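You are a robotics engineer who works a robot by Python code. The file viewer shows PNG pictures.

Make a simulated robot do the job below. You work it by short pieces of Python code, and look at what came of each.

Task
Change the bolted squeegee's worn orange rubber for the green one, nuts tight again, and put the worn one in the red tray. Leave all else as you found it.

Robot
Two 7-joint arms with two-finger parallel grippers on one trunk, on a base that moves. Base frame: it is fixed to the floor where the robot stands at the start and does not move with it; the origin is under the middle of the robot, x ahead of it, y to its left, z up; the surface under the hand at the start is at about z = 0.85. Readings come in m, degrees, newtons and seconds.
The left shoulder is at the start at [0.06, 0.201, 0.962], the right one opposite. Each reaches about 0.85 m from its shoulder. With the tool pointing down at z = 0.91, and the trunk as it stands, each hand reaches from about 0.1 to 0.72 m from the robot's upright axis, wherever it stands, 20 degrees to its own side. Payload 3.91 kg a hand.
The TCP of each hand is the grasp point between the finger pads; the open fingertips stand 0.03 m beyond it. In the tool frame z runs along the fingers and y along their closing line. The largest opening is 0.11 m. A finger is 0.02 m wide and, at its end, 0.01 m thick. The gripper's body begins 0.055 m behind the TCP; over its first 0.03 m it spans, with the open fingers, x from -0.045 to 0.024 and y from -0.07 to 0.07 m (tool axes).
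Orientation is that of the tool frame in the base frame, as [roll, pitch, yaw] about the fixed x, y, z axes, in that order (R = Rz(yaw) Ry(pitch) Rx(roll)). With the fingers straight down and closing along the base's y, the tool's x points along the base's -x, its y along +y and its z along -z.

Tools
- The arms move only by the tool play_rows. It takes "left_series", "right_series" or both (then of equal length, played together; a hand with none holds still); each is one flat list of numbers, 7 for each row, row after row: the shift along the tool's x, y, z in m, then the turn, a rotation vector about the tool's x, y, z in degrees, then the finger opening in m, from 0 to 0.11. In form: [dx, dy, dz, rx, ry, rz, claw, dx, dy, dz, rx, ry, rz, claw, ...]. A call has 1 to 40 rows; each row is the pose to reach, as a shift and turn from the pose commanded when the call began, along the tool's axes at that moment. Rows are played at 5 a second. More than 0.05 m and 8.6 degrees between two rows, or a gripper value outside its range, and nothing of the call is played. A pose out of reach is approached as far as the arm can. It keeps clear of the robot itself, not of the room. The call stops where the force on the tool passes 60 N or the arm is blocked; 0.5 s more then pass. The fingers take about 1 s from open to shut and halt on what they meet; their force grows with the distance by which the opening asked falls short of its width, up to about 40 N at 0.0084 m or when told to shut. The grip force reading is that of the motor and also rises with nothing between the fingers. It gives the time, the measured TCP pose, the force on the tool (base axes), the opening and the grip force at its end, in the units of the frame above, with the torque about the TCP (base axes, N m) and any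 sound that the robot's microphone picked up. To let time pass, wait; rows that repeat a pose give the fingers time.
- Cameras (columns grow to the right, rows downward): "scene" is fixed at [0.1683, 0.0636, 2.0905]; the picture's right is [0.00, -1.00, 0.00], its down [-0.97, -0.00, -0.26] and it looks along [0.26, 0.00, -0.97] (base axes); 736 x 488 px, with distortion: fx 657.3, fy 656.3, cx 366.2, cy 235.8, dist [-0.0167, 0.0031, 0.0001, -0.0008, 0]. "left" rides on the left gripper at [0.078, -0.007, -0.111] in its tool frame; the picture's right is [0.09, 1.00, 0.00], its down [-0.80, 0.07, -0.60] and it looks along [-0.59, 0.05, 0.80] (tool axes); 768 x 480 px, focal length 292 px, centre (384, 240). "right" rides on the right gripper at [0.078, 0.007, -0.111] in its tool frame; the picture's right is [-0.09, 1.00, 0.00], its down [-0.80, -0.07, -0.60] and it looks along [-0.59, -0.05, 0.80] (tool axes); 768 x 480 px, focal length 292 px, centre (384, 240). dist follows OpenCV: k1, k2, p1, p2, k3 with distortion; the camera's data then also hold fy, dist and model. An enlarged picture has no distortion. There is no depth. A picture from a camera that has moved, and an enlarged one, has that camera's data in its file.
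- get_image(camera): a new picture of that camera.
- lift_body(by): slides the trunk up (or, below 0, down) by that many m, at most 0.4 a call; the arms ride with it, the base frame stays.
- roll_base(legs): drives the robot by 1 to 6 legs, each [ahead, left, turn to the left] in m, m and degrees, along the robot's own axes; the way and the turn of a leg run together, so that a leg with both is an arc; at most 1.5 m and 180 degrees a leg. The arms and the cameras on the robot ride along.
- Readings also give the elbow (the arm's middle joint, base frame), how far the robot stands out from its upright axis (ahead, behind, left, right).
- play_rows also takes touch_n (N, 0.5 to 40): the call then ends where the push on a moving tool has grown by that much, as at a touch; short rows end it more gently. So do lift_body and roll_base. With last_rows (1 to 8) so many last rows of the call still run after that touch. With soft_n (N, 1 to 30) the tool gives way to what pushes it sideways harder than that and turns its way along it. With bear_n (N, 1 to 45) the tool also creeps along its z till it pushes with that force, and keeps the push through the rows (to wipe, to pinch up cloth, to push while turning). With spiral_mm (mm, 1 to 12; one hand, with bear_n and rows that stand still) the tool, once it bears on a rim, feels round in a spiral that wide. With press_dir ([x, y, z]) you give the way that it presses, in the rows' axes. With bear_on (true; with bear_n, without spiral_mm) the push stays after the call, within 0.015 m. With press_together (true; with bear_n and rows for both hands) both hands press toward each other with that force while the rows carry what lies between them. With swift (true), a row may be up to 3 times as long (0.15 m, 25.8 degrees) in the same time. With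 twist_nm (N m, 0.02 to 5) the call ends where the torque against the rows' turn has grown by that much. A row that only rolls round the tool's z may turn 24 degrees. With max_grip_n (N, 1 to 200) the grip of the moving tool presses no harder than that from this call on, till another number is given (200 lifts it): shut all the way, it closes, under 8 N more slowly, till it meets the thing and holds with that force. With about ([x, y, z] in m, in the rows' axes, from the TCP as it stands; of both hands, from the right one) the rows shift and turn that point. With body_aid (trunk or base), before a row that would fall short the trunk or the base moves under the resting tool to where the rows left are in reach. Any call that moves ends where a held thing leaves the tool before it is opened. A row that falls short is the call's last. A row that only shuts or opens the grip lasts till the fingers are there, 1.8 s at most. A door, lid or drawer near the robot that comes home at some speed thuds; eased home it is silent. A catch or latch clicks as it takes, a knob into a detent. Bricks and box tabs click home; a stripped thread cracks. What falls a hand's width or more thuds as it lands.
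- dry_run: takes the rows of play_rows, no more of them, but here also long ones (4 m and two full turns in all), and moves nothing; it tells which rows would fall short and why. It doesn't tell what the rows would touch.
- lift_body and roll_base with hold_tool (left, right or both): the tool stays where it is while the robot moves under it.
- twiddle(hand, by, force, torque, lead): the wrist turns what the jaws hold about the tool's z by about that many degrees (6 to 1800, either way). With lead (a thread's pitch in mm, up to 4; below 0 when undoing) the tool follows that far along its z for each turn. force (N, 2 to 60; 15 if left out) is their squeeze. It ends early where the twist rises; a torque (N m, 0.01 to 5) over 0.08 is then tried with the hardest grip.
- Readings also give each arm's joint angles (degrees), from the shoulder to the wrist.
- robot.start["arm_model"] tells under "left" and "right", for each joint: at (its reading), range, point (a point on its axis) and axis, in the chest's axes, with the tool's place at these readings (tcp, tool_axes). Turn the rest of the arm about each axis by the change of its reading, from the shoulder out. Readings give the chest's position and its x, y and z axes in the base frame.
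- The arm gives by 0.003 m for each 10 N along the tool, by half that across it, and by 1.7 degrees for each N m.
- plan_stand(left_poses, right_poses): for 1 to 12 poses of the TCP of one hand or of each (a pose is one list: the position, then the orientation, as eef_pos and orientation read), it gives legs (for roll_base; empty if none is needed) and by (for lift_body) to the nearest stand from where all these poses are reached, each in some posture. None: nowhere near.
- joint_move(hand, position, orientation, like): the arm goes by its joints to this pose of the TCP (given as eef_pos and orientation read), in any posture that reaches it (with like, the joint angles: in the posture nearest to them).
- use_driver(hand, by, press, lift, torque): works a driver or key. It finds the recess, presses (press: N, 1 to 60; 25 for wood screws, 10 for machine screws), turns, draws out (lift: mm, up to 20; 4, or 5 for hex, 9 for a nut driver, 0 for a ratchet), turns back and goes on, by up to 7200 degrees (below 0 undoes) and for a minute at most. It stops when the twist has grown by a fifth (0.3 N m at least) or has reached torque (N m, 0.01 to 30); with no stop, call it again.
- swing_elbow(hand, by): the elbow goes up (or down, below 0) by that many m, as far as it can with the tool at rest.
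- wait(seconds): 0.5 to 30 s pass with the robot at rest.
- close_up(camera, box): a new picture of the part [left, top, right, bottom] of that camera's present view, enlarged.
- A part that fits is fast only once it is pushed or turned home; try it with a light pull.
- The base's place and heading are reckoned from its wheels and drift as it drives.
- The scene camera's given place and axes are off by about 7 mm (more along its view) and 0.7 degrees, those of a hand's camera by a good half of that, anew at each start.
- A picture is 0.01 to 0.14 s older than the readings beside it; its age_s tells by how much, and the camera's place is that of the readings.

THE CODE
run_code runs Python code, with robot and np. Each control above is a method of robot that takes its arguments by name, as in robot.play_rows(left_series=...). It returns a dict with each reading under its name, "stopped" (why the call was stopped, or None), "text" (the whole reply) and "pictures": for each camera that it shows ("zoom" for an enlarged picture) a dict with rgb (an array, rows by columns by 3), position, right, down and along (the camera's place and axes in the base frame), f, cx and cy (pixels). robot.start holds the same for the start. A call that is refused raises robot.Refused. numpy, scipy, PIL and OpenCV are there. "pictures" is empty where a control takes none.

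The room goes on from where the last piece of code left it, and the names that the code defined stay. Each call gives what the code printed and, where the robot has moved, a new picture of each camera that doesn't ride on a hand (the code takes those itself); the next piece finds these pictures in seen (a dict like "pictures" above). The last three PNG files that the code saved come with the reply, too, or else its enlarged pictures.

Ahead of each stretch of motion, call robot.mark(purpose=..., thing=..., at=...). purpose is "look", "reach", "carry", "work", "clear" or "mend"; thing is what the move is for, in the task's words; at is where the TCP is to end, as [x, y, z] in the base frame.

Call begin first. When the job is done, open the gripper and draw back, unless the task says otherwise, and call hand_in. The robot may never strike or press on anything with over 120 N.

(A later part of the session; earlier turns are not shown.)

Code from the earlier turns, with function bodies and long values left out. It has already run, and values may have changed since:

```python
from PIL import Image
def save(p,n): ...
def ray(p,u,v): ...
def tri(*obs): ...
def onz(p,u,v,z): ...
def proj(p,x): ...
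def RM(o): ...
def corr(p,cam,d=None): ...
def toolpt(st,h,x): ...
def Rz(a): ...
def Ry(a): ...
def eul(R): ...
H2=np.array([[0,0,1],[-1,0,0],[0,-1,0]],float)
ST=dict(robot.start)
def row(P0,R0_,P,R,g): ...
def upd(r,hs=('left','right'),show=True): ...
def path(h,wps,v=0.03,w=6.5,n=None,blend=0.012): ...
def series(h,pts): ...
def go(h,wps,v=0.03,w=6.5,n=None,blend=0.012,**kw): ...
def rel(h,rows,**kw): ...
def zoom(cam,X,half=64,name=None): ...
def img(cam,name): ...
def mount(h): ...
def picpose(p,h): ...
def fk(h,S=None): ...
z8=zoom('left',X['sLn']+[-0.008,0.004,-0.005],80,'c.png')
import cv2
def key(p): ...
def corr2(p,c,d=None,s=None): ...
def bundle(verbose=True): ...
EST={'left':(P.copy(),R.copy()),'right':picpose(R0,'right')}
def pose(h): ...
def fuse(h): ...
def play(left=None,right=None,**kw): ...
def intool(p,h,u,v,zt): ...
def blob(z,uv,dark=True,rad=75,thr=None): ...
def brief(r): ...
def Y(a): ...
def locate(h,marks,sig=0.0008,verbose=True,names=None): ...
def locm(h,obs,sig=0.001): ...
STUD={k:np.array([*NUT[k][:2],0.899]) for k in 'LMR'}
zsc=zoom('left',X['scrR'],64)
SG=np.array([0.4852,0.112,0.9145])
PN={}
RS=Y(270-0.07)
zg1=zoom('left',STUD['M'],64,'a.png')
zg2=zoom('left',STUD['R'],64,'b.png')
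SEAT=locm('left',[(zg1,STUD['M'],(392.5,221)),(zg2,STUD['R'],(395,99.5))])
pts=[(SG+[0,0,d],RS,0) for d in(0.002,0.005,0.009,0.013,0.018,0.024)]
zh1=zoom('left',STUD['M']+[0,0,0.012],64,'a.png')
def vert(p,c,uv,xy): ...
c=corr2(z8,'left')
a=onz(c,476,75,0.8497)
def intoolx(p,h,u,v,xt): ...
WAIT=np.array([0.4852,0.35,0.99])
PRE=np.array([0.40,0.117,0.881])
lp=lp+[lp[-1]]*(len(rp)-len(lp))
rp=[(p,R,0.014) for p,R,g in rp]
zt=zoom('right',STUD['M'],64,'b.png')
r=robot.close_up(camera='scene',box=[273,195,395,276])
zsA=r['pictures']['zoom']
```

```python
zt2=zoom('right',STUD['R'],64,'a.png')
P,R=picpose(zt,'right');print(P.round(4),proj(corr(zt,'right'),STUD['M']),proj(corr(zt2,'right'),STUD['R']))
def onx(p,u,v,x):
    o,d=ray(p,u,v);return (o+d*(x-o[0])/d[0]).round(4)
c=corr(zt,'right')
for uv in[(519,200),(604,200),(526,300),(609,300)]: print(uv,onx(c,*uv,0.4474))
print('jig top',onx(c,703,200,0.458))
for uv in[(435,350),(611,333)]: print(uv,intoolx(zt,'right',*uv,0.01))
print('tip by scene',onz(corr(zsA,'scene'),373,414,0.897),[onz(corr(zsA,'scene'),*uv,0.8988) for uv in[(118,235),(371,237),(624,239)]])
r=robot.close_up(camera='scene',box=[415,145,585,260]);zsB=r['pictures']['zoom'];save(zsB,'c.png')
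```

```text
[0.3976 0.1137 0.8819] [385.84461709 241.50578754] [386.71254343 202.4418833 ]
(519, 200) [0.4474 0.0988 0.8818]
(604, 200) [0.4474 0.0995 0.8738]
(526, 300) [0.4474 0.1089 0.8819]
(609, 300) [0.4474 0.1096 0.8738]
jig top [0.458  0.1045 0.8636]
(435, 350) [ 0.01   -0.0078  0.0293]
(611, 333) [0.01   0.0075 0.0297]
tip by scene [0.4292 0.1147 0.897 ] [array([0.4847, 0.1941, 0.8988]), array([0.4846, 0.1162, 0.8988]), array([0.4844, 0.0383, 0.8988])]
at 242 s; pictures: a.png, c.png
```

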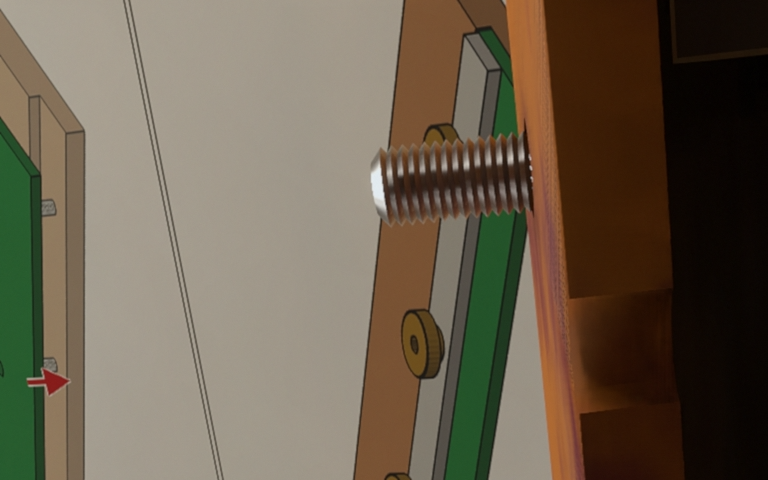

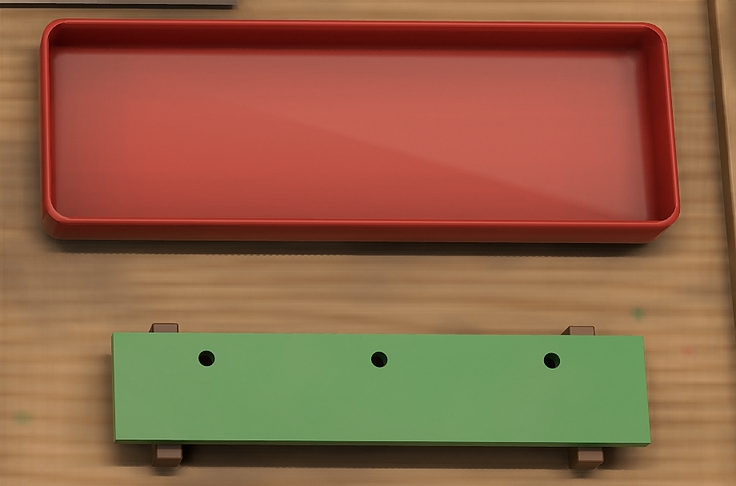

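```python
EST['right']=locm('right',[(zt,STUD['M'],(380,233)),(zt2,STUD['R'],(377,186))])
z=zoom('right',[0.457,0.09,0.862],64);zj=z;c=corr2(z,'right')
t=(255*(z['rgb']/255.)**0.5).astype(np.uint8).copy()
for (x,zz,col) in[(0.4474,0.8834,(0,255,0)),(0.4474,0.8755,(0,255,0)),(0.4567,0.862,(255,0,0)),(0.4567,0.8497,(0,0,255)),(0.4255,0.8497,(0,255,255))]:
    a=proj(c,[x,0.088,zz]);b=proj(c,[x,0.092,zz]);cv2.line(t,tuple(map(int,a)),tuple(map(int,b)),col,1)
Image.fromarray(t).save('a.png')
cB=corr(zsB,'scene')
print([onz(cB,*uv,0.8698) for uv in[(206.5,358.5),(379,359.5),(552,360.5),(113,333),(114,440),(643,336),(650,443)]])
print('tray rim',[onz(cB,*uv,0.877) for uv in[(41,120),(673,120),(360,20),(360,224)]],'floor',[onz(cB,*uv,0.852) for uv in[(55,140),(643,140),(360,52)]],onz(cB,360,241,0.8497))
```

```text
located [0.3984 0.115  0.8813] [0.07, 0.09]
[array([ 0.5032, -0.1244,  0.8698]), array([ 0.5033, -0.2021,  0.8698]), array([ 0.5033, -0.2802,  0.8698]), array([ 0.5149, -0.0825,  0.8698]), array([ 0.4652, -0.0818,  0.8698]), array([ 0.5151, -0.3221,  0.8698]), array([ 0.4653, -0.3216,  0.8698])]
tray rim [array([ 0.6142, -0.051 ,  0.877 ]), array([ 0.6162, -0.3411,  0.877 ]), array([ 0.6644, -0.1997,  0.877 ]), array([ 0.565, -0.195,  0.877])] floor [array([ 0.6136, -0.0597,  0.852 ]), array([ 0.6155, -0.3347,  0.852 ]), array([ 0.6586, -0.2044,  0.852 ])] [ 0.5658 -0.2005  0.8497]
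at 242 s; pictures: a.png
```

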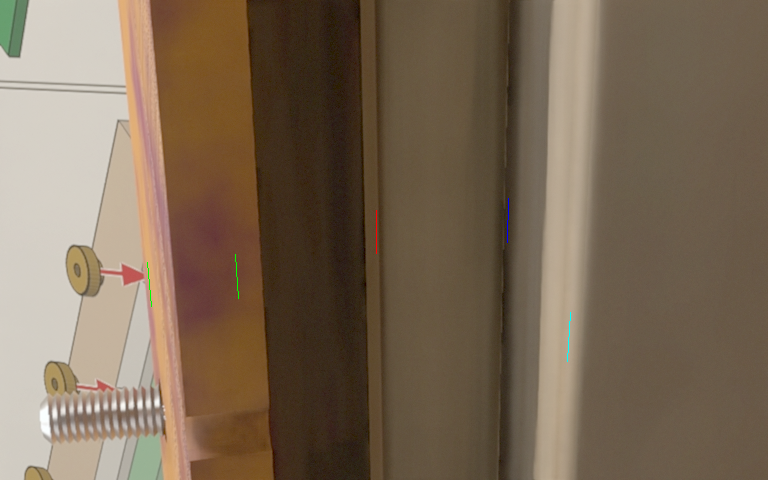

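```python
c=corr2(zj,'right');print(onx(c,168,250,0.4474),onx(c,260,250,0.4474),onx(c,141,250,0.497))
G=np.array([0.430,0.117,0.8797])
pts=[(np.array(p),H2,0.014) for p in([0.404,0.116,0.8795],[0.412,0.117,0.8782],[0.420,0.117,0.8782],[0.426,0.117,0.8795],[0.430,0.117,0.880])]
r=play(right=pts,touch_n=6)
if not r['stopped']: play(right=[(G,H2,0.0)],max_grip_n=30)
z=zoom('right',[0.457,0.105,0.878],64,'a.png')
r=robot.close_up(camera='scene',box=[263,190,405,284]);save(r['pictures']['zoom'],'c.png')
```

```text
[0.4474 0.0871 0.8815] [0.4474 0.0878 0.8733] [0.497 0.102 0.886]
t 243.7 stopped: None
right [0.4315, 0.1167, 0.8824] [-90.2, 0.4, -89.7] F [0.7, 0.1, 0.2] T [0.0, -0.03, 0.02] gap 0.0139 0.1 q [-67.8, 67.6, -10.0, 112.0, -116.5, 81.3, 73.8]
{"right joints allow a turn about the tool's z of": [130.0, -250.0]}
  est [0.43  0.117 0.88 ] fused [0.431  0.1162 0.8819] tilt [0.19 0.14 0.34] fk [0.4295 0.1157 0.8841]
t 244.6 stopped: None
right [0.4315, 0.116, 0.881] [-89.8, 0.1, -89.6] F [-0.2, 0.8, -0.6] T [0.01, 0.02, -0.01] gap 0.0078 29.8 q [-67.8, 68.0, -10.1, 112.0, -116.6, 81.6, 74.0]
{"right joints allow a turn about the tool's z of": [130.0, -250.0]}
  est [0.43   0.117  0.8797] fused [0.4313 0.116  0.8813] tilt [ 0.09 -0.07  0.36] fk [0.4295 0.1151 0.8824]
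at 245 s; pictures: scene, a.png, c.png
```

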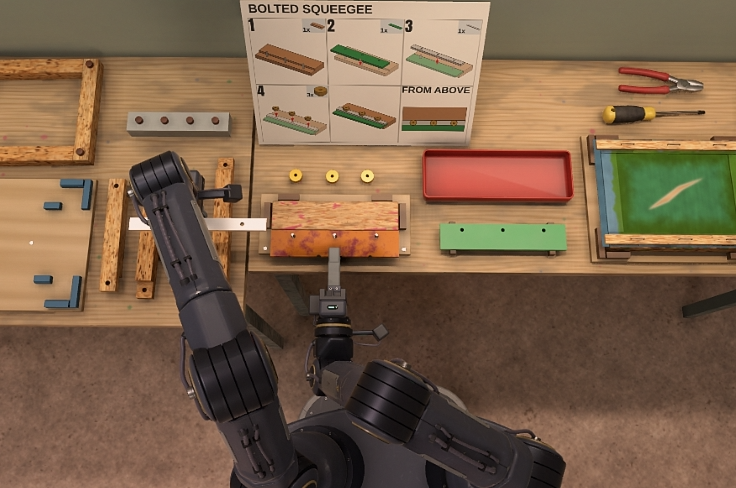

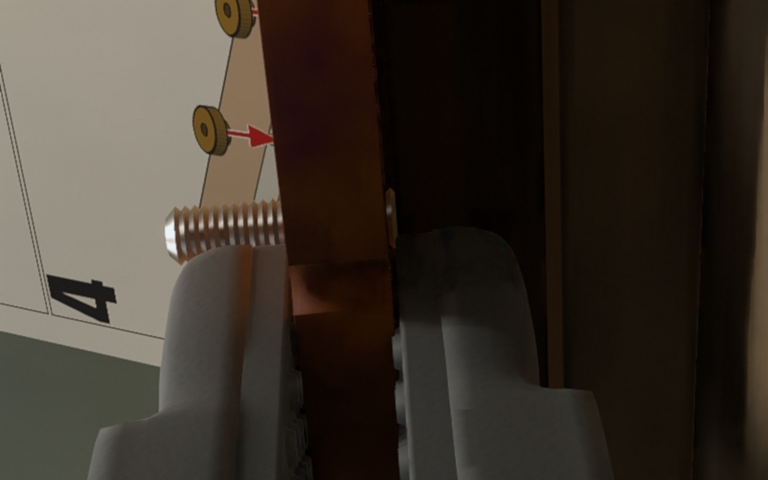

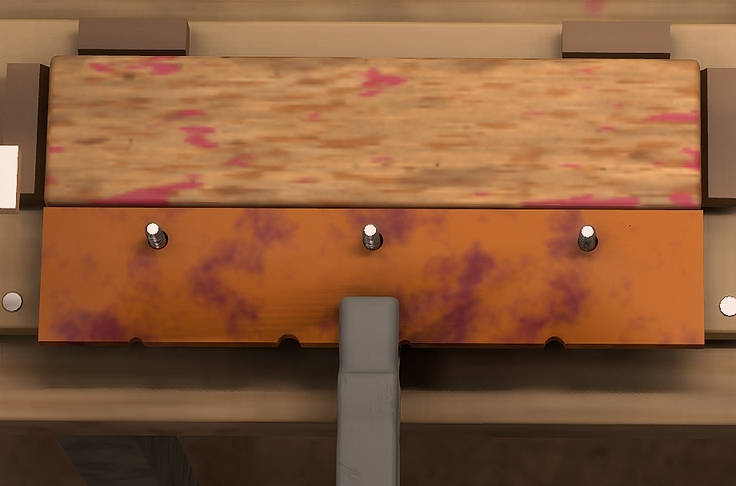

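```python
robot.mark(purpose='carry',thing='worn orange rubber',at=[0.59,-0.196,0.90])
play(right=[(G+[0,0,d],H2,0.0) for d in(0.002,0.005,0.009,0.013,0.017,0.021,0.026,0.031,0.036)],touch_n=12)
img('right','a.png')
r=robot.close_up(camera='scene',box=[263,190,405,284]);zsC=r['pictures']['zoom'];save(zsC,'c.png')
```

```text
t 246.8 stopped: None
right [0.431, 0.1153, 0.9174] [-89.8, 0.1, -89.6] F [0.3, 0.0, -1.5] T [-0.02, 0.06, 0.04] gap 0.0078 30.4 q [-68.7, 61.7, -10.2, 113.3, -116.0, 79.7, 69.3]
{"right joints allow a turn about the tool's z of": [130.0, -240.0]}
  est [0.43   0.117  0.9157] fused [0.4312 0.1157 0.9169] tilt [ 0.01 -0.12  0.38] fk [0.4292 0.1151 0.9194]
at 247 s; pictures: scene, a.png, c.png
```

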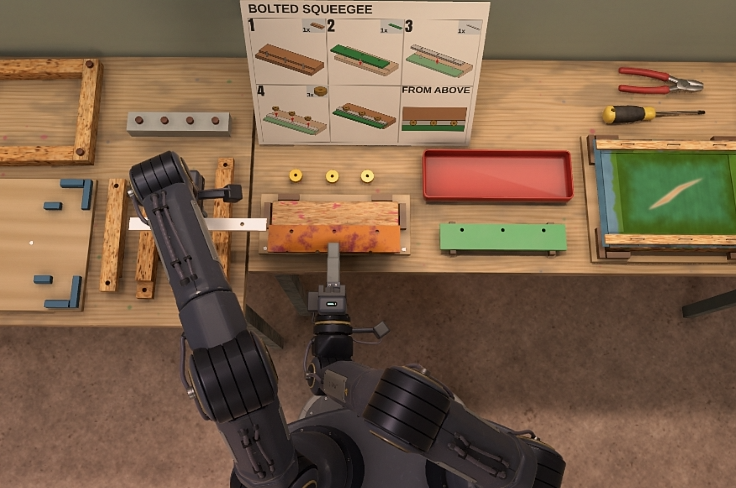

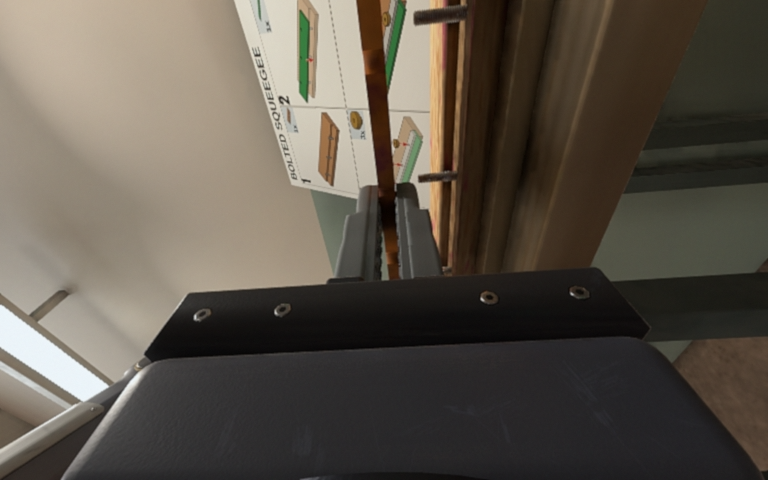

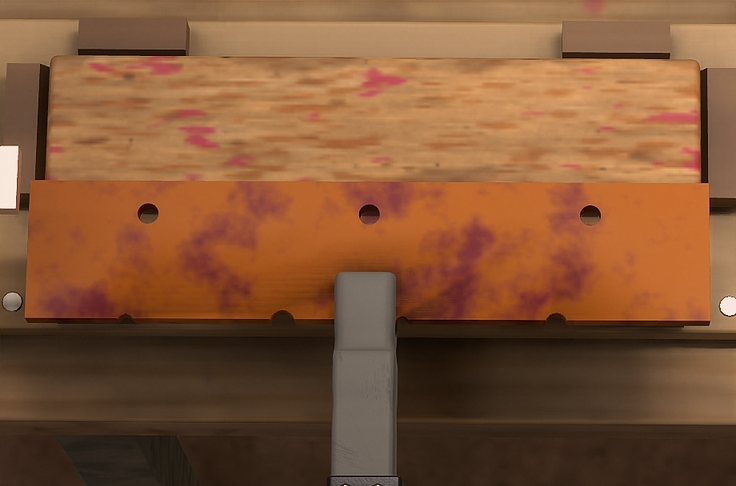

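```python
RT=Ry(42)@H2;T=np.array([0.596,-0.196,0.9006])
rp=path('right',[([0.45,0.05,0.958],Ry(10)@H2,0),([0.54,-0.16,0.985],Ry(38)@H2,0),(T+[0,0,0.05],RT,0),(T+[0,0,0.008],RT,0)],v=0.026,w=6,blend=0.012)
d=robot.dry_run(right_series=series('right',rp))['text'];print(d)
assert 'every row' in d
play(right=rp);print(ST['right_elbow'])
img('right','a.png')
r=robot.close_up(camera='scene',box=[415,145,585,260]);save(r['pictures']['zoom'],'c.png')
```

```text
every row is in reach
t 252.2 stopped: None
right [0.5982, -0.1953, 0.9086] [-131.8, 0.1, -90.0] F [0.4, 0.0, -2.4] T [0.0, 0.06, -0.01] gap 0.0078 29.9 q [-38.7, 35.9, -45.0, 105.7, -70.2, -3.5, -16.6]
{"right joints allow a turn about the tool's z of": [350.0, -210.0]}
  est [ 0.596  -0.196   0.9086] fused [ 0.5983 -0.1959  0.9086] tilt [ 0.2  -0.08  0.09] fk [ 0.5961 -0.1967  0.9087]
[0.2145, -0.1802, 1.2578]
at 252 s; pictures: scene, a.png, c.png
```

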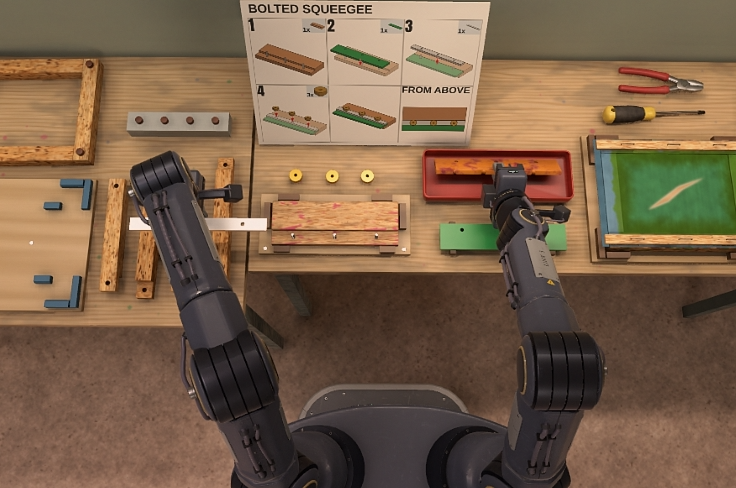

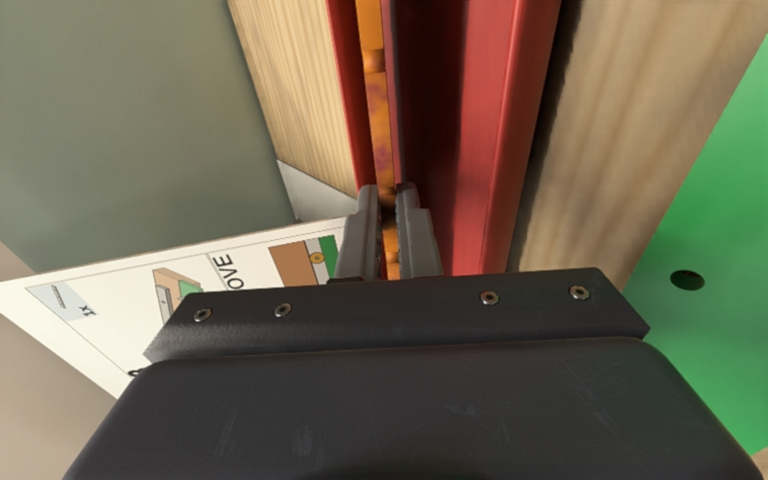

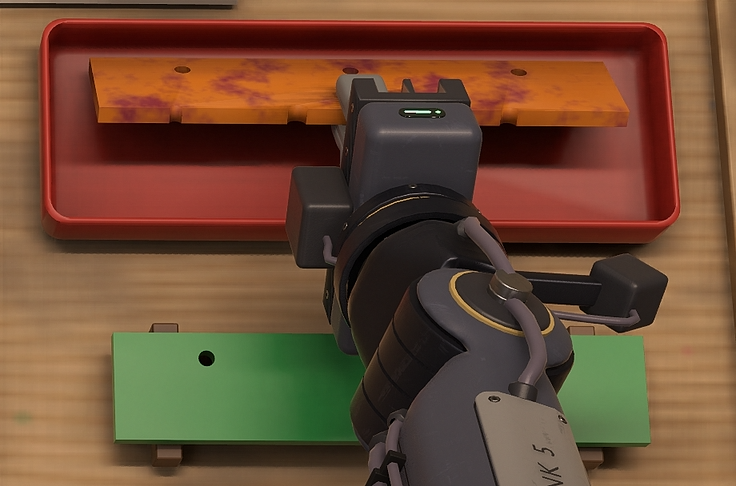

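```python
r=go('right',[(T+[0,0,-0.002],RT,0)],v=0.002,touch_n=2)
p0,Rr=EST['right']
robot.mark(purpose='clear',thing='worn orange rubber',at=list(p0-0.035*RT[:,2]))
play(right=[(p0,RT,0.016),(p0-0.002*RT[:,2],RT,0.025),(p0-0.004*RT[:,2],RT,0.032),(p0-0.007*RT[:,2],RT,0.032),(p0-0.011*RT[:,2],RT,0.032),(p0-0.016*RT[:,2],RT,0.032),(p0-0.023*RT[:,2],RT,0.032),(p0-0.032*RT[:,2],RT,0.032)])
img('right','a.png')
r=robot.close_up(camera='scene',box=[415,145,585,260]);save(r['pictures']['zoom'],'c.png')
r=robot.close_up(camera='scene',box=[273,195,395,276]);zsD=r['pictures']['zoom'];save(zsD,'b.png')
```

```text
t 254.3 stopped: stopped in row 8 (right hand): the force on the tool changed by as much as was asked; the commanded pose now lies on the row's line, as far along as the tool got
right [0.5963, -0.1957, 0.9002] [-131.8, 0.1, -90.1] F [0.5, -0.3, -1.3] T [-0.02, 0.02, 0.05] gap 0.0078 30.4 q [-41.3, 38.9, -49.8, 106.3, -66.5, -7.3, -17.8]
{"right joints allow a turn about the tool's z of": [350.0, -210.0], 'stopped in row 8 (right hand)': "the force on the tool changed by as much as was asked; the commanded pose now lies on the row's line, as far along as the tool got"}
  est [ 0.5963 -0.197   0.8997] fused [ 0.5963 -0.197   0.8997] tilt [ 0.23 -0.16 -0.04] fk [ 0.5952 -0.1976  0.9006]
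t 256.4 stopped: None
right [0.574, -0.1961, 0.9222] [-132.0, -0.3, -90.2] F [0.3, 1.0, -0.7] T [-0.02, -0.01, 0.0] gap 0.0319 0.0 q [-43.0, 31.2, -47.2, 110.0, -69.9, -1.2, -18.4]
{"right joints allow a turn about the tool's z of": [360.0, -240.0]}
  est [ 0.5725 -0.197   0.9211] fused [ 0.5732 -0.1961  0.9227] tilt [-0.3  -0.01  0.09] fk [ 0.5717 -0.1972  0.9236]
at 256 s; pictures: scene, a.png, c.png, b.png
```

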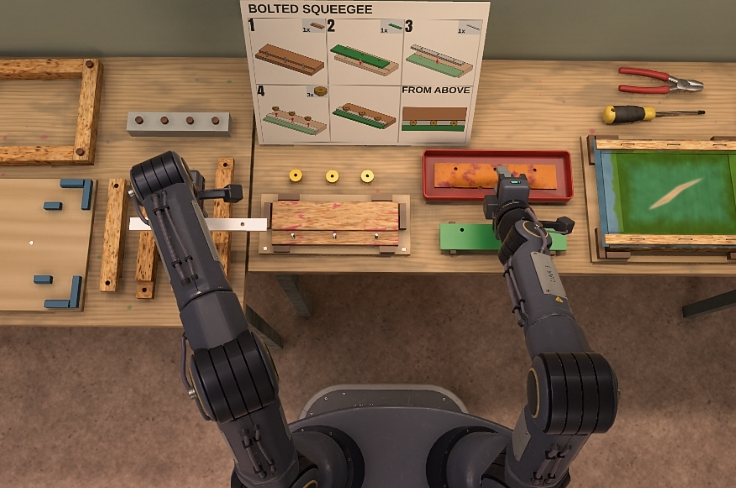

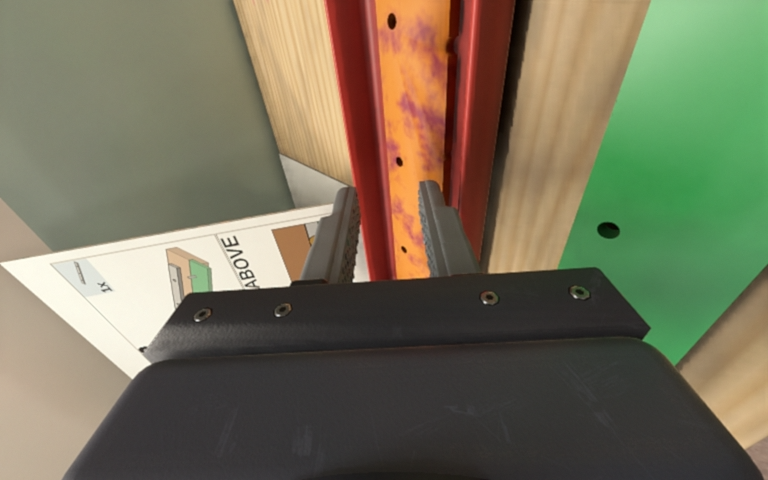

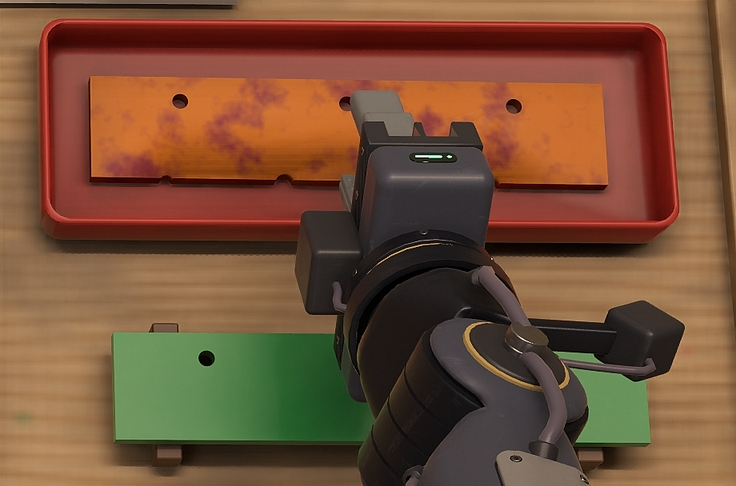

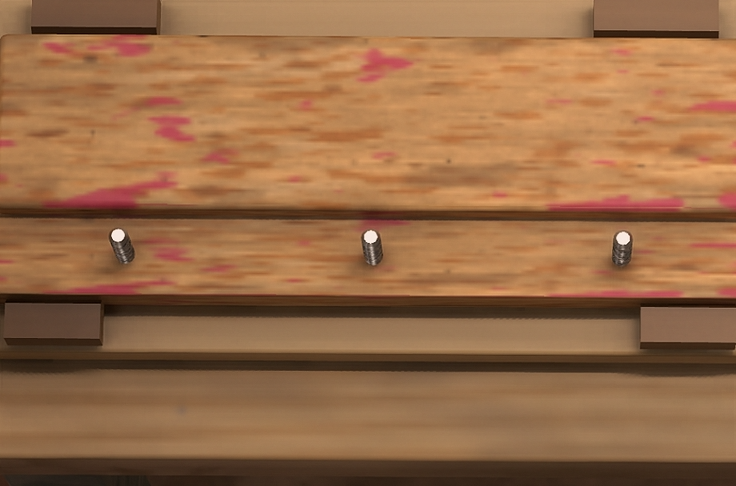

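```python
GH={'L':np.array([0.5032,-0.1244,0.8698]),'M':np.array([0.5033,-0.2022,0.8698]),'R':np.array([0.5033,-0.2801,0.8698])}
GG=np.array([0.4902,-0.2052,0.8948]);RG=Y(270)
robot.mark(purpose='reach',thing='green rubber',at=list(GG))
rp=path('right',[([0.54,-0.20,0.95],Ry(58)@H2,0.045),(GG+[0,0,0.05],Ry(88)@H2,0.066),(GG+[0,0,0.017],RG,0.066)],v=0.022,w=6,blend=0.008)
d=robot.dry_run(right_series=series('right',rp))['text'];print(d);assert 'every row' in d
play(right=rp);print(ST['right_elbow'])
img('right','c.png');zt=zoom('right',GH['M'],64,'a.png');zt2=zoom('right',GH['R'],64,'b.png')
```

```text
every row is in reach
t 259.4 stopped: None
right [0.4898, -0.2051, 0.9137] [179.8, 0.0, -89.9] F [0.4, 0.1, 0.2] T [0.0, 0.01, 0.0] gap 0.0657 0.1 q [-3.3, 27.7, 4.9, 90.5, -24.3, 66.8, -71.7]
{"right joints allow a turn about the tool's z of": [310.0, -110.0]}
  est [ 0.4902 -0.2052  0.9118] fused [ 0.4901 -0.2049  0.9139] tilt [-0.06  0.16  0.2 ] fk [ 0.4887 -0.2066  0.9131]
[0.2171, -0.2957, 1.2427]
at 259 s; pictures: scene, c.png, a.png, b.png
```

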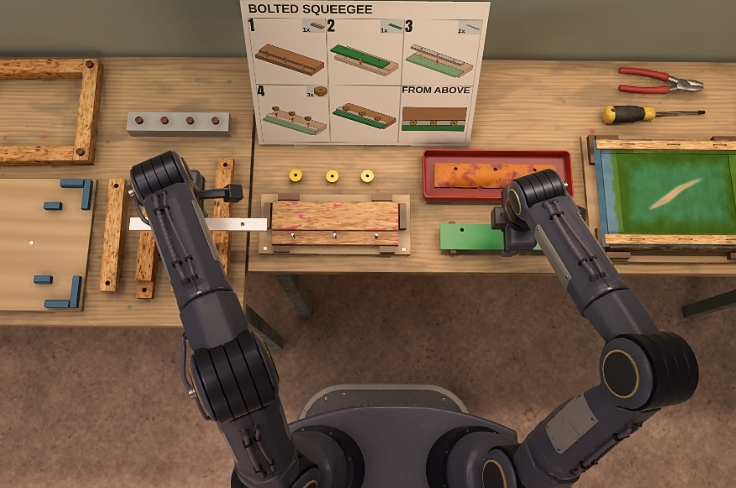

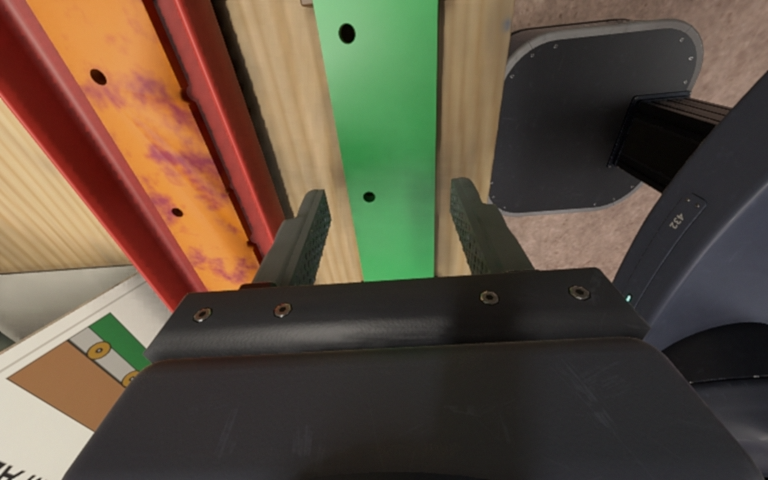

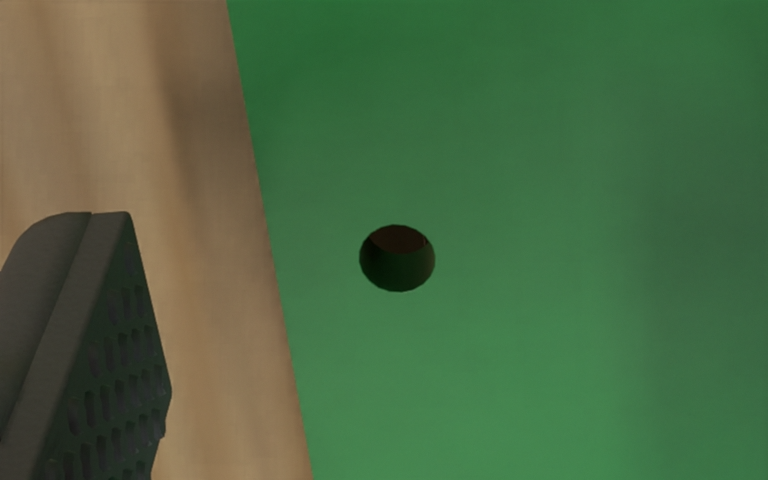

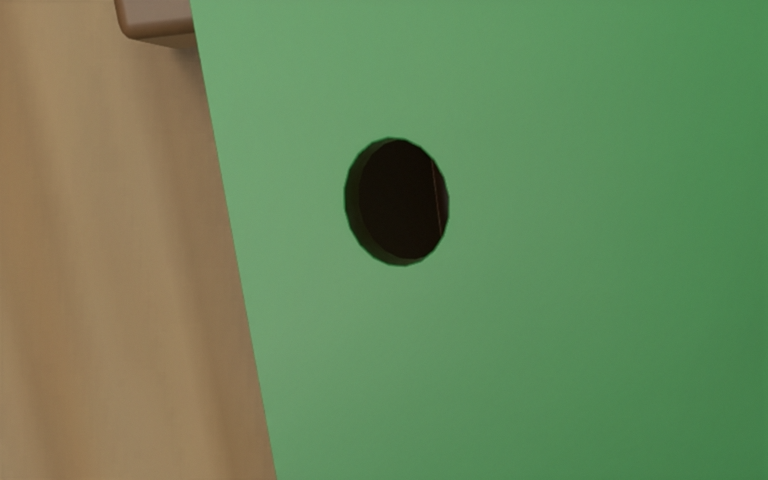

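```python
EST['right']=locm('right',[(zt,GH['M'],(397.5,258)),(zt2,GH['R'],(397,202))])
print(intoolx(zt,'right',130,211,0.01),onz(corr2(zt,'right'),269,240,0.8698))
assert np.linalg.norm(EST['right'][0][:2]-GG[:2])<0.004
play(right=path('right',[(GG,RG,0.058)],v=0.008)+[(GG,RG,0.0)],max_grip_n=35)
zg3=zoom('right',GH['M'],64,'a.png');zg4=zoom('right',GH['R'],64,'b.png')
```

```text
located [ 0.4917 -0.2053  0.9116] [0.13, 0.09]
[ 0.01   -0.0331  0.0295] [ 0.5153 -0.2052  0.8698]
t 261.1 stopped: None
right [0.4886, -0.2053, 0.8967] [179.8, -0.2, -90.2] F [0.5, -0.1, 0.1] T [0.08, -0.03, -0.05] gap 0.0497 31.5 q [-3.0, 28.6, 4.5, 92.4, -24.9, 64.0, -70.9]
{"right joints allow a turn about the tool's z of": [310.0, -110.0]}
  est [ 0.4902 -0.2052  0.8948] fused [ 0.4883 -0.2052  0.8964] tilt [-0.13  0.18 -0.02] fk [ 0.4866 -0.2058  0.8966]
at 261 s; pictures: scene, a.png, b.png
```

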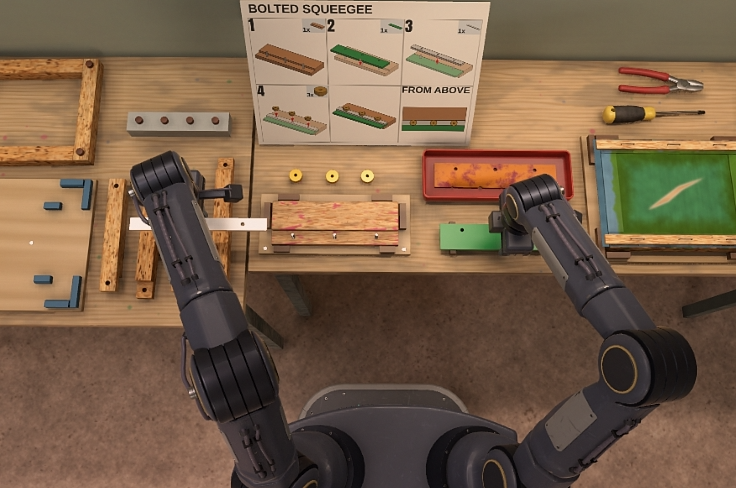

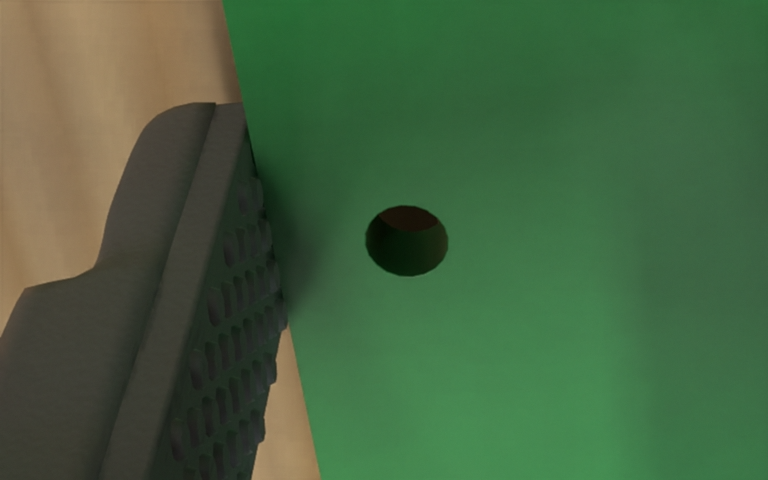

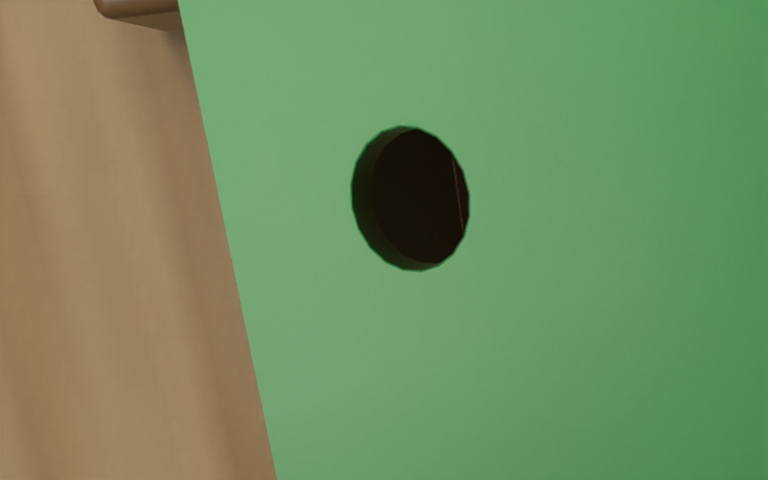

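```python
from scipy.optimize import brentq
def holes(h,zm_,uvm,zr_,uvr):
    zt_=brentq(lambda z:np.linalg.norm(intool(zm_,h,*uvm,z)-intool(zr_,h,*uvr,z))-0.07785,0,0.06)
    a,b=intool(zm_,h,*uvm,zt_),intool(zr_,h,*uvr,zt_);print('holes in tool',a.round(4),b.round(4),'skew',np.degrees(np.arctan2(*(b-a)[1::-1])).round(2));return a,b
hM,hR=holes('right',zg3,(407,240.5),zg4,(410.5,198))
assert hM[2]<0.027
RP=Y(270-0.07)
TG=np.array([*STUD['M'][:2],0.8835])-RP@hM;print('seat',TG.round(4))
robot.mark(purpose='carry',thing='green rubber',at=list(TG+[0,0,0.005]))
rp=path('right',[(GG+[0,0,0.05],RG,0),([0.482,-0.05,0.958],RG,0),([*TG[:2],0.953],RP,0),(TG+[0,0,0.021],RP,0)],v=0.022,w=6,blend=0.007)
d=robot.dry_run(right_series=series('right',rp))['text'];print(d,len(rp));assert 'every row' in d
play(right=rp);print(ST['right_elbow'],ST['left_elbow'])
def zoomtool(h,xt,name=None):
    p=robot.get_image(camera=h)['pictures'][h];P,R=picpose(p,h);return zoom(h,P+R@xt,64,name)
zt=zoomtool('right',hM,'a.png');zt2=zoomtool('right',hR,'b.png')
r=robot.close_up(camera='scene',box=[263,195,385,276]);zsE=r['pictures']['zoom'];save(zsE,'c.png')
```

```text
holes in tool [-0.0022 -0.0131  0.0245] [ 0.0756 -0.0133  0.0245] skew -0.12
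seat [0.472  0.1148 0.908 ]
every row is in reach 24
t 266.3 stopped: None
right [0.4722, 0.1159, 0.932] [-179.8, 0.2, -90.1] F [-0.3, 0.0, 0.5] T [0.01, -0.02, 0.01] gap 0.0497 32.2 q [-35.6, 52.8, 10.8, 65.5, -23.7, 77.4, -38.4]
{"right joints allow a turn about the tool's z of": [250.0, -150.0]}
  est [0.472  0.1148 0.929 ] fused [0.4725 0.1161 0.9319] tilt [ 0.19 -0.21  0.04] fk [0.4702 0.115  0.9319]
[0.2772, -0.1244, 1.2067] [0.2087, 0.2208, 1.2651]
at 266 s; pictures: scene, a.png, b.png, c.png
```

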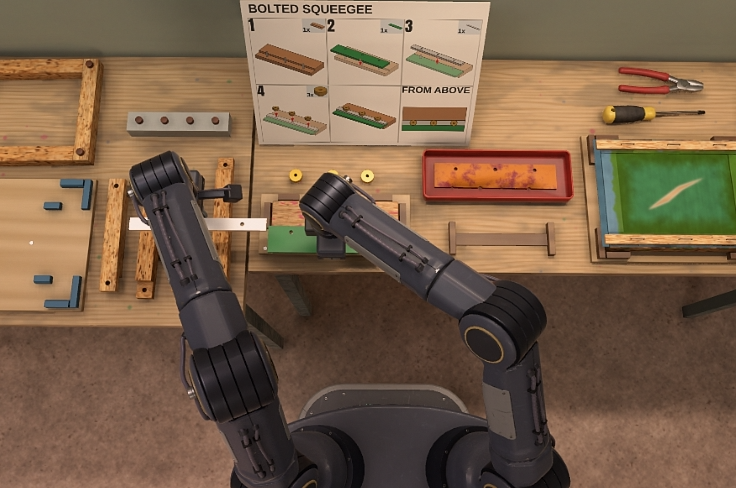

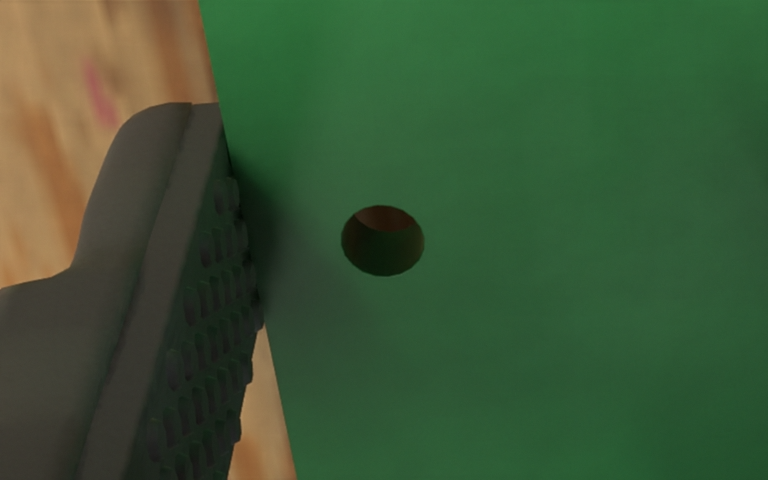

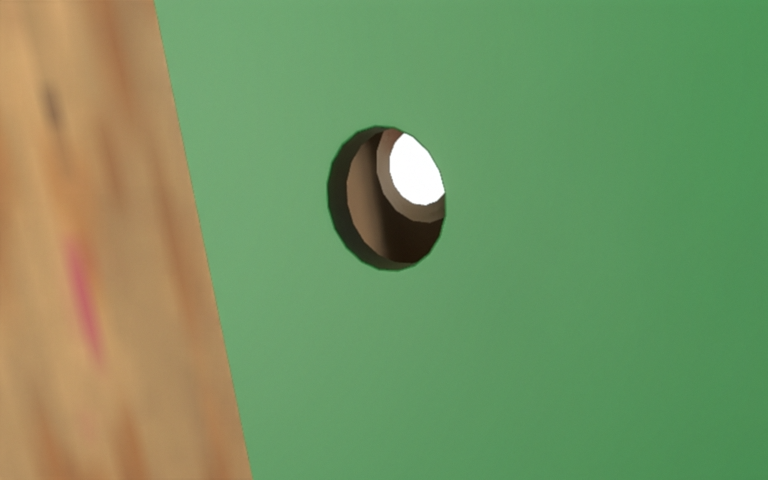

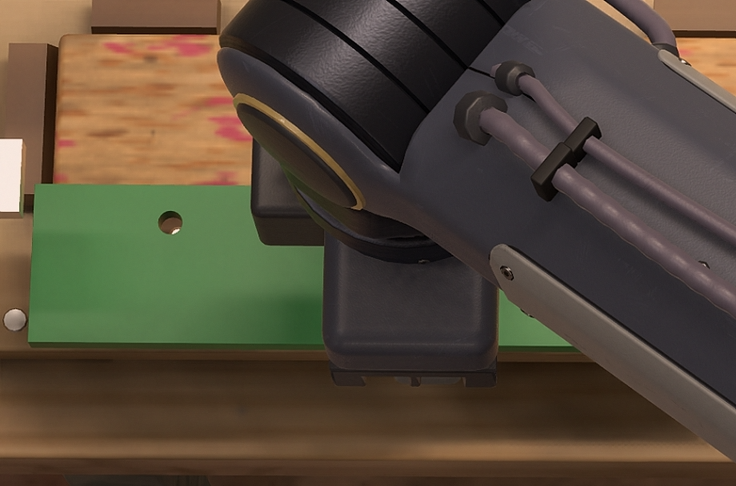

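```python
obs=[(zt2,STUD['R'],(418,169))];tiles=[]
for k in 'MR':
    z=zoom('right',PN[k],64);uv=blob(z,proj(corr(z,'right'),PN[k]),True,{'M':70,'R':90}[k]);obs.append((z,PN[k],uv))
    t=z['rgb'].copy();cv2.drawMarker(t,(int(uv[0]),int(uv[1])),(0,255,0),cv2.MARKER_CROSS,14,1);tiles.append(t[110:370,254:514])
Image.fromarray(np.hstack(tiles)).save('c.png')
Pn,Rn=locm('right',obs)
hM,hR=holes('right',zt,(383,240.5),zt2,(386.5,198));hL=2*hM-hR
for k,hh in zip('LMR',(hL,hM,hR)): print(k,((Pn+Rn@hh-STUD[k])*1000).round(2))
zL=(Pn+Rn@hL)[2]
print('scene: hole L - stud L',(onz(corr(zsE,'scene'),170.5,223,zL)-onz(corr(zsD,'scene'),118,235.5,0.8988))*1000)
```

```text
located [0.4731 0.1157 0.9327] [0.39, 0.3, 0.19]
holes in tool [-0.0022 -0.0131  0.0245] [ 0.0756 -0.0133  0.0245] skew -0.12
L [0.91 0.97 9.76]
M [1.17 0.98 9.5 ]
R [1.31 0.9  9.24]
scene: hole L - stud L [1.4 1.3 9.7]
at 266 s; pictures: c.png
```

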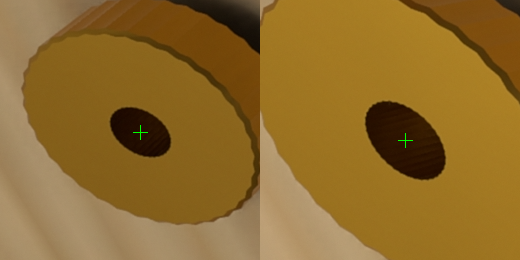

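```python
Rc=EST['right'][1]
EST['right']=(Pn-[0,0,0.001],Rc);b=EST['right'][0]+[-0.0012,-0.0010,0]
pts=[(b,Rc,0)]+[(np.array([b[0],b[1],z]),Rc,0) for z in np.arange(0.930,0.9115,-0.002)]
r=play(right=pts,touch_n=4)
zt=zoomtool('right',hM,'a.png');zt2=zoomtool('right',hR,'b.png')
r=robot.close_up(camera='scene',box=[263,195,385,276]);zsE=r['pictures']['zoom'];save(zsE,'c.png')
```

```text
t 269.2 stopped: stopped in row 11 (right hand): the force on the tool changed by as much as was asked; the commanded pose now lies on the row's line, as far along as the tool got
right [0.4697, 0.1146, 0.9138] [-179.8, 0.2, -90.1] F [0.3, 0.2, 0.2] T [-0.04, -0.05, 0.01] gap 0.0497 31.7 q [-35.1, 53.3, 10.5, 67.9, -24.1, 74.6, -37.9]
{"right joints allow a turn about the tool's z of": [250.0, -150.0], 'stopped in row 11 (right hand)': "the force on the tool changed by as much as was asked; the commanded pose now lies on the row's line, as far along as the tool got"}
  est [0.4699 0.1136 0.9139] fused [0.4699 0.1136 0.9139] tilt [ 0.16 -0.13  0.03] fk [0.4688 0.1132 0.9142]
at 269 s; pictures: scene, a.png, b.png, c.png
```

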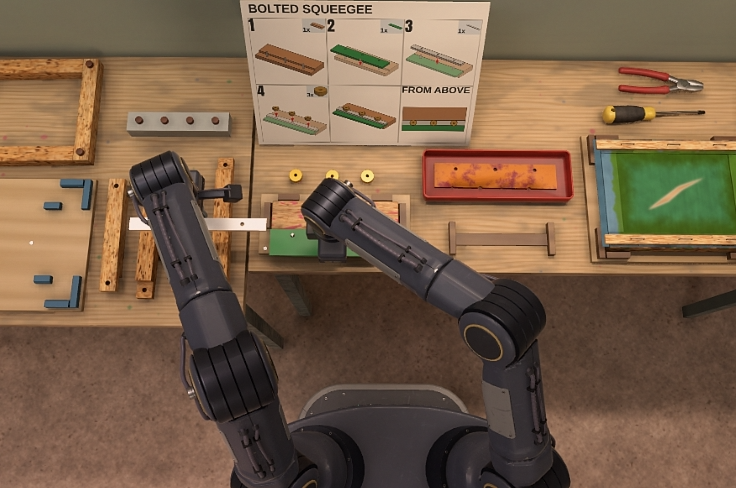

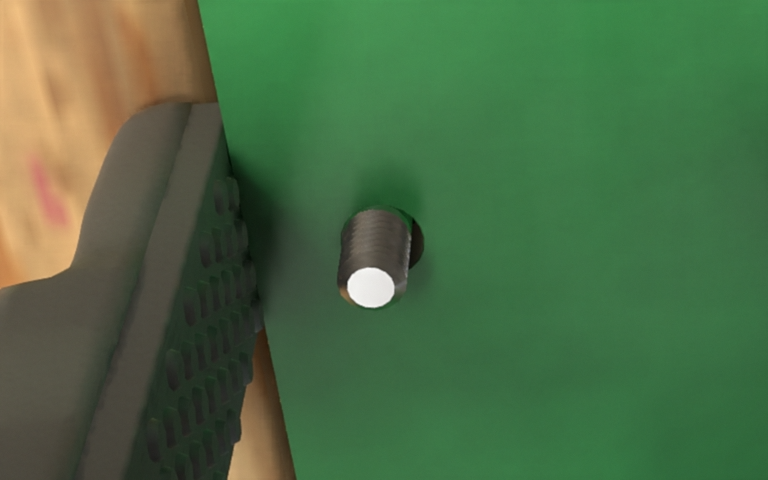

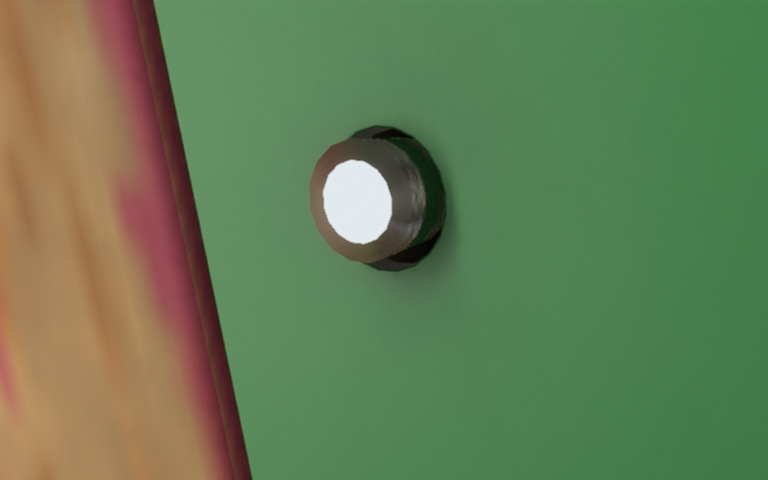

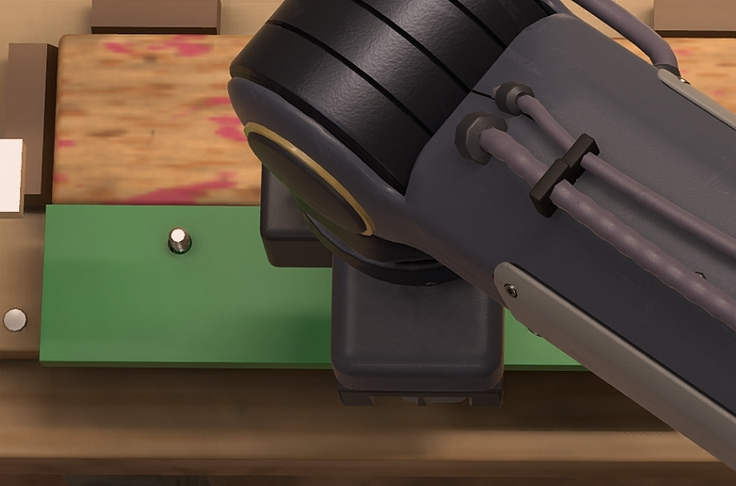

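```python
Pn,Rn=locm('right',[(zt,STUD['M'],(371,287)),(zt2,STUD['R'],(357,201.5))]);EST['right']=(Pn,Rn)
robot.mark(purpose='clear',thing='green rubber',at=[0.45,-0.22,1.04])
play(right=[(Pn+[0,0,0.001],Rn,0.06)])
zt=zoomtool('right',hM,'a.png');zt2=zoomtool('right',hR,'b.png')
r=robot.close_up(camera='scene',box=[263,195,385,276]);zsE=r['pictures']['zoom'];save(zsE,'c.png')
```

```text
located [0.4713 0.1149 0.9152] [0.15, 0.1]
t 269.9 stopped: None
right [0.4697, 0.1145, 0.9139] [-179.9, 0.2, -90.1] F [0.1, 0.4, -0.4] T [-0.01, 0.01, 0.01] gap 0.0597 0.0 q [-35.1, 53.3, 10.5, 67.8, -24.1, 74.7, -37.9]
{"right joints allow a turn about the tool's z of": [250.0, -150.0]}
  est [0.4713 0.1149 0.9162] fused [0.4699 0.1135 0.9141] tilt [-0.06  0.06  0.  ] fk [0.4691 0.1131 0.9146]
at 270 s; pictures: scene, a.png, b.png, c.png
```

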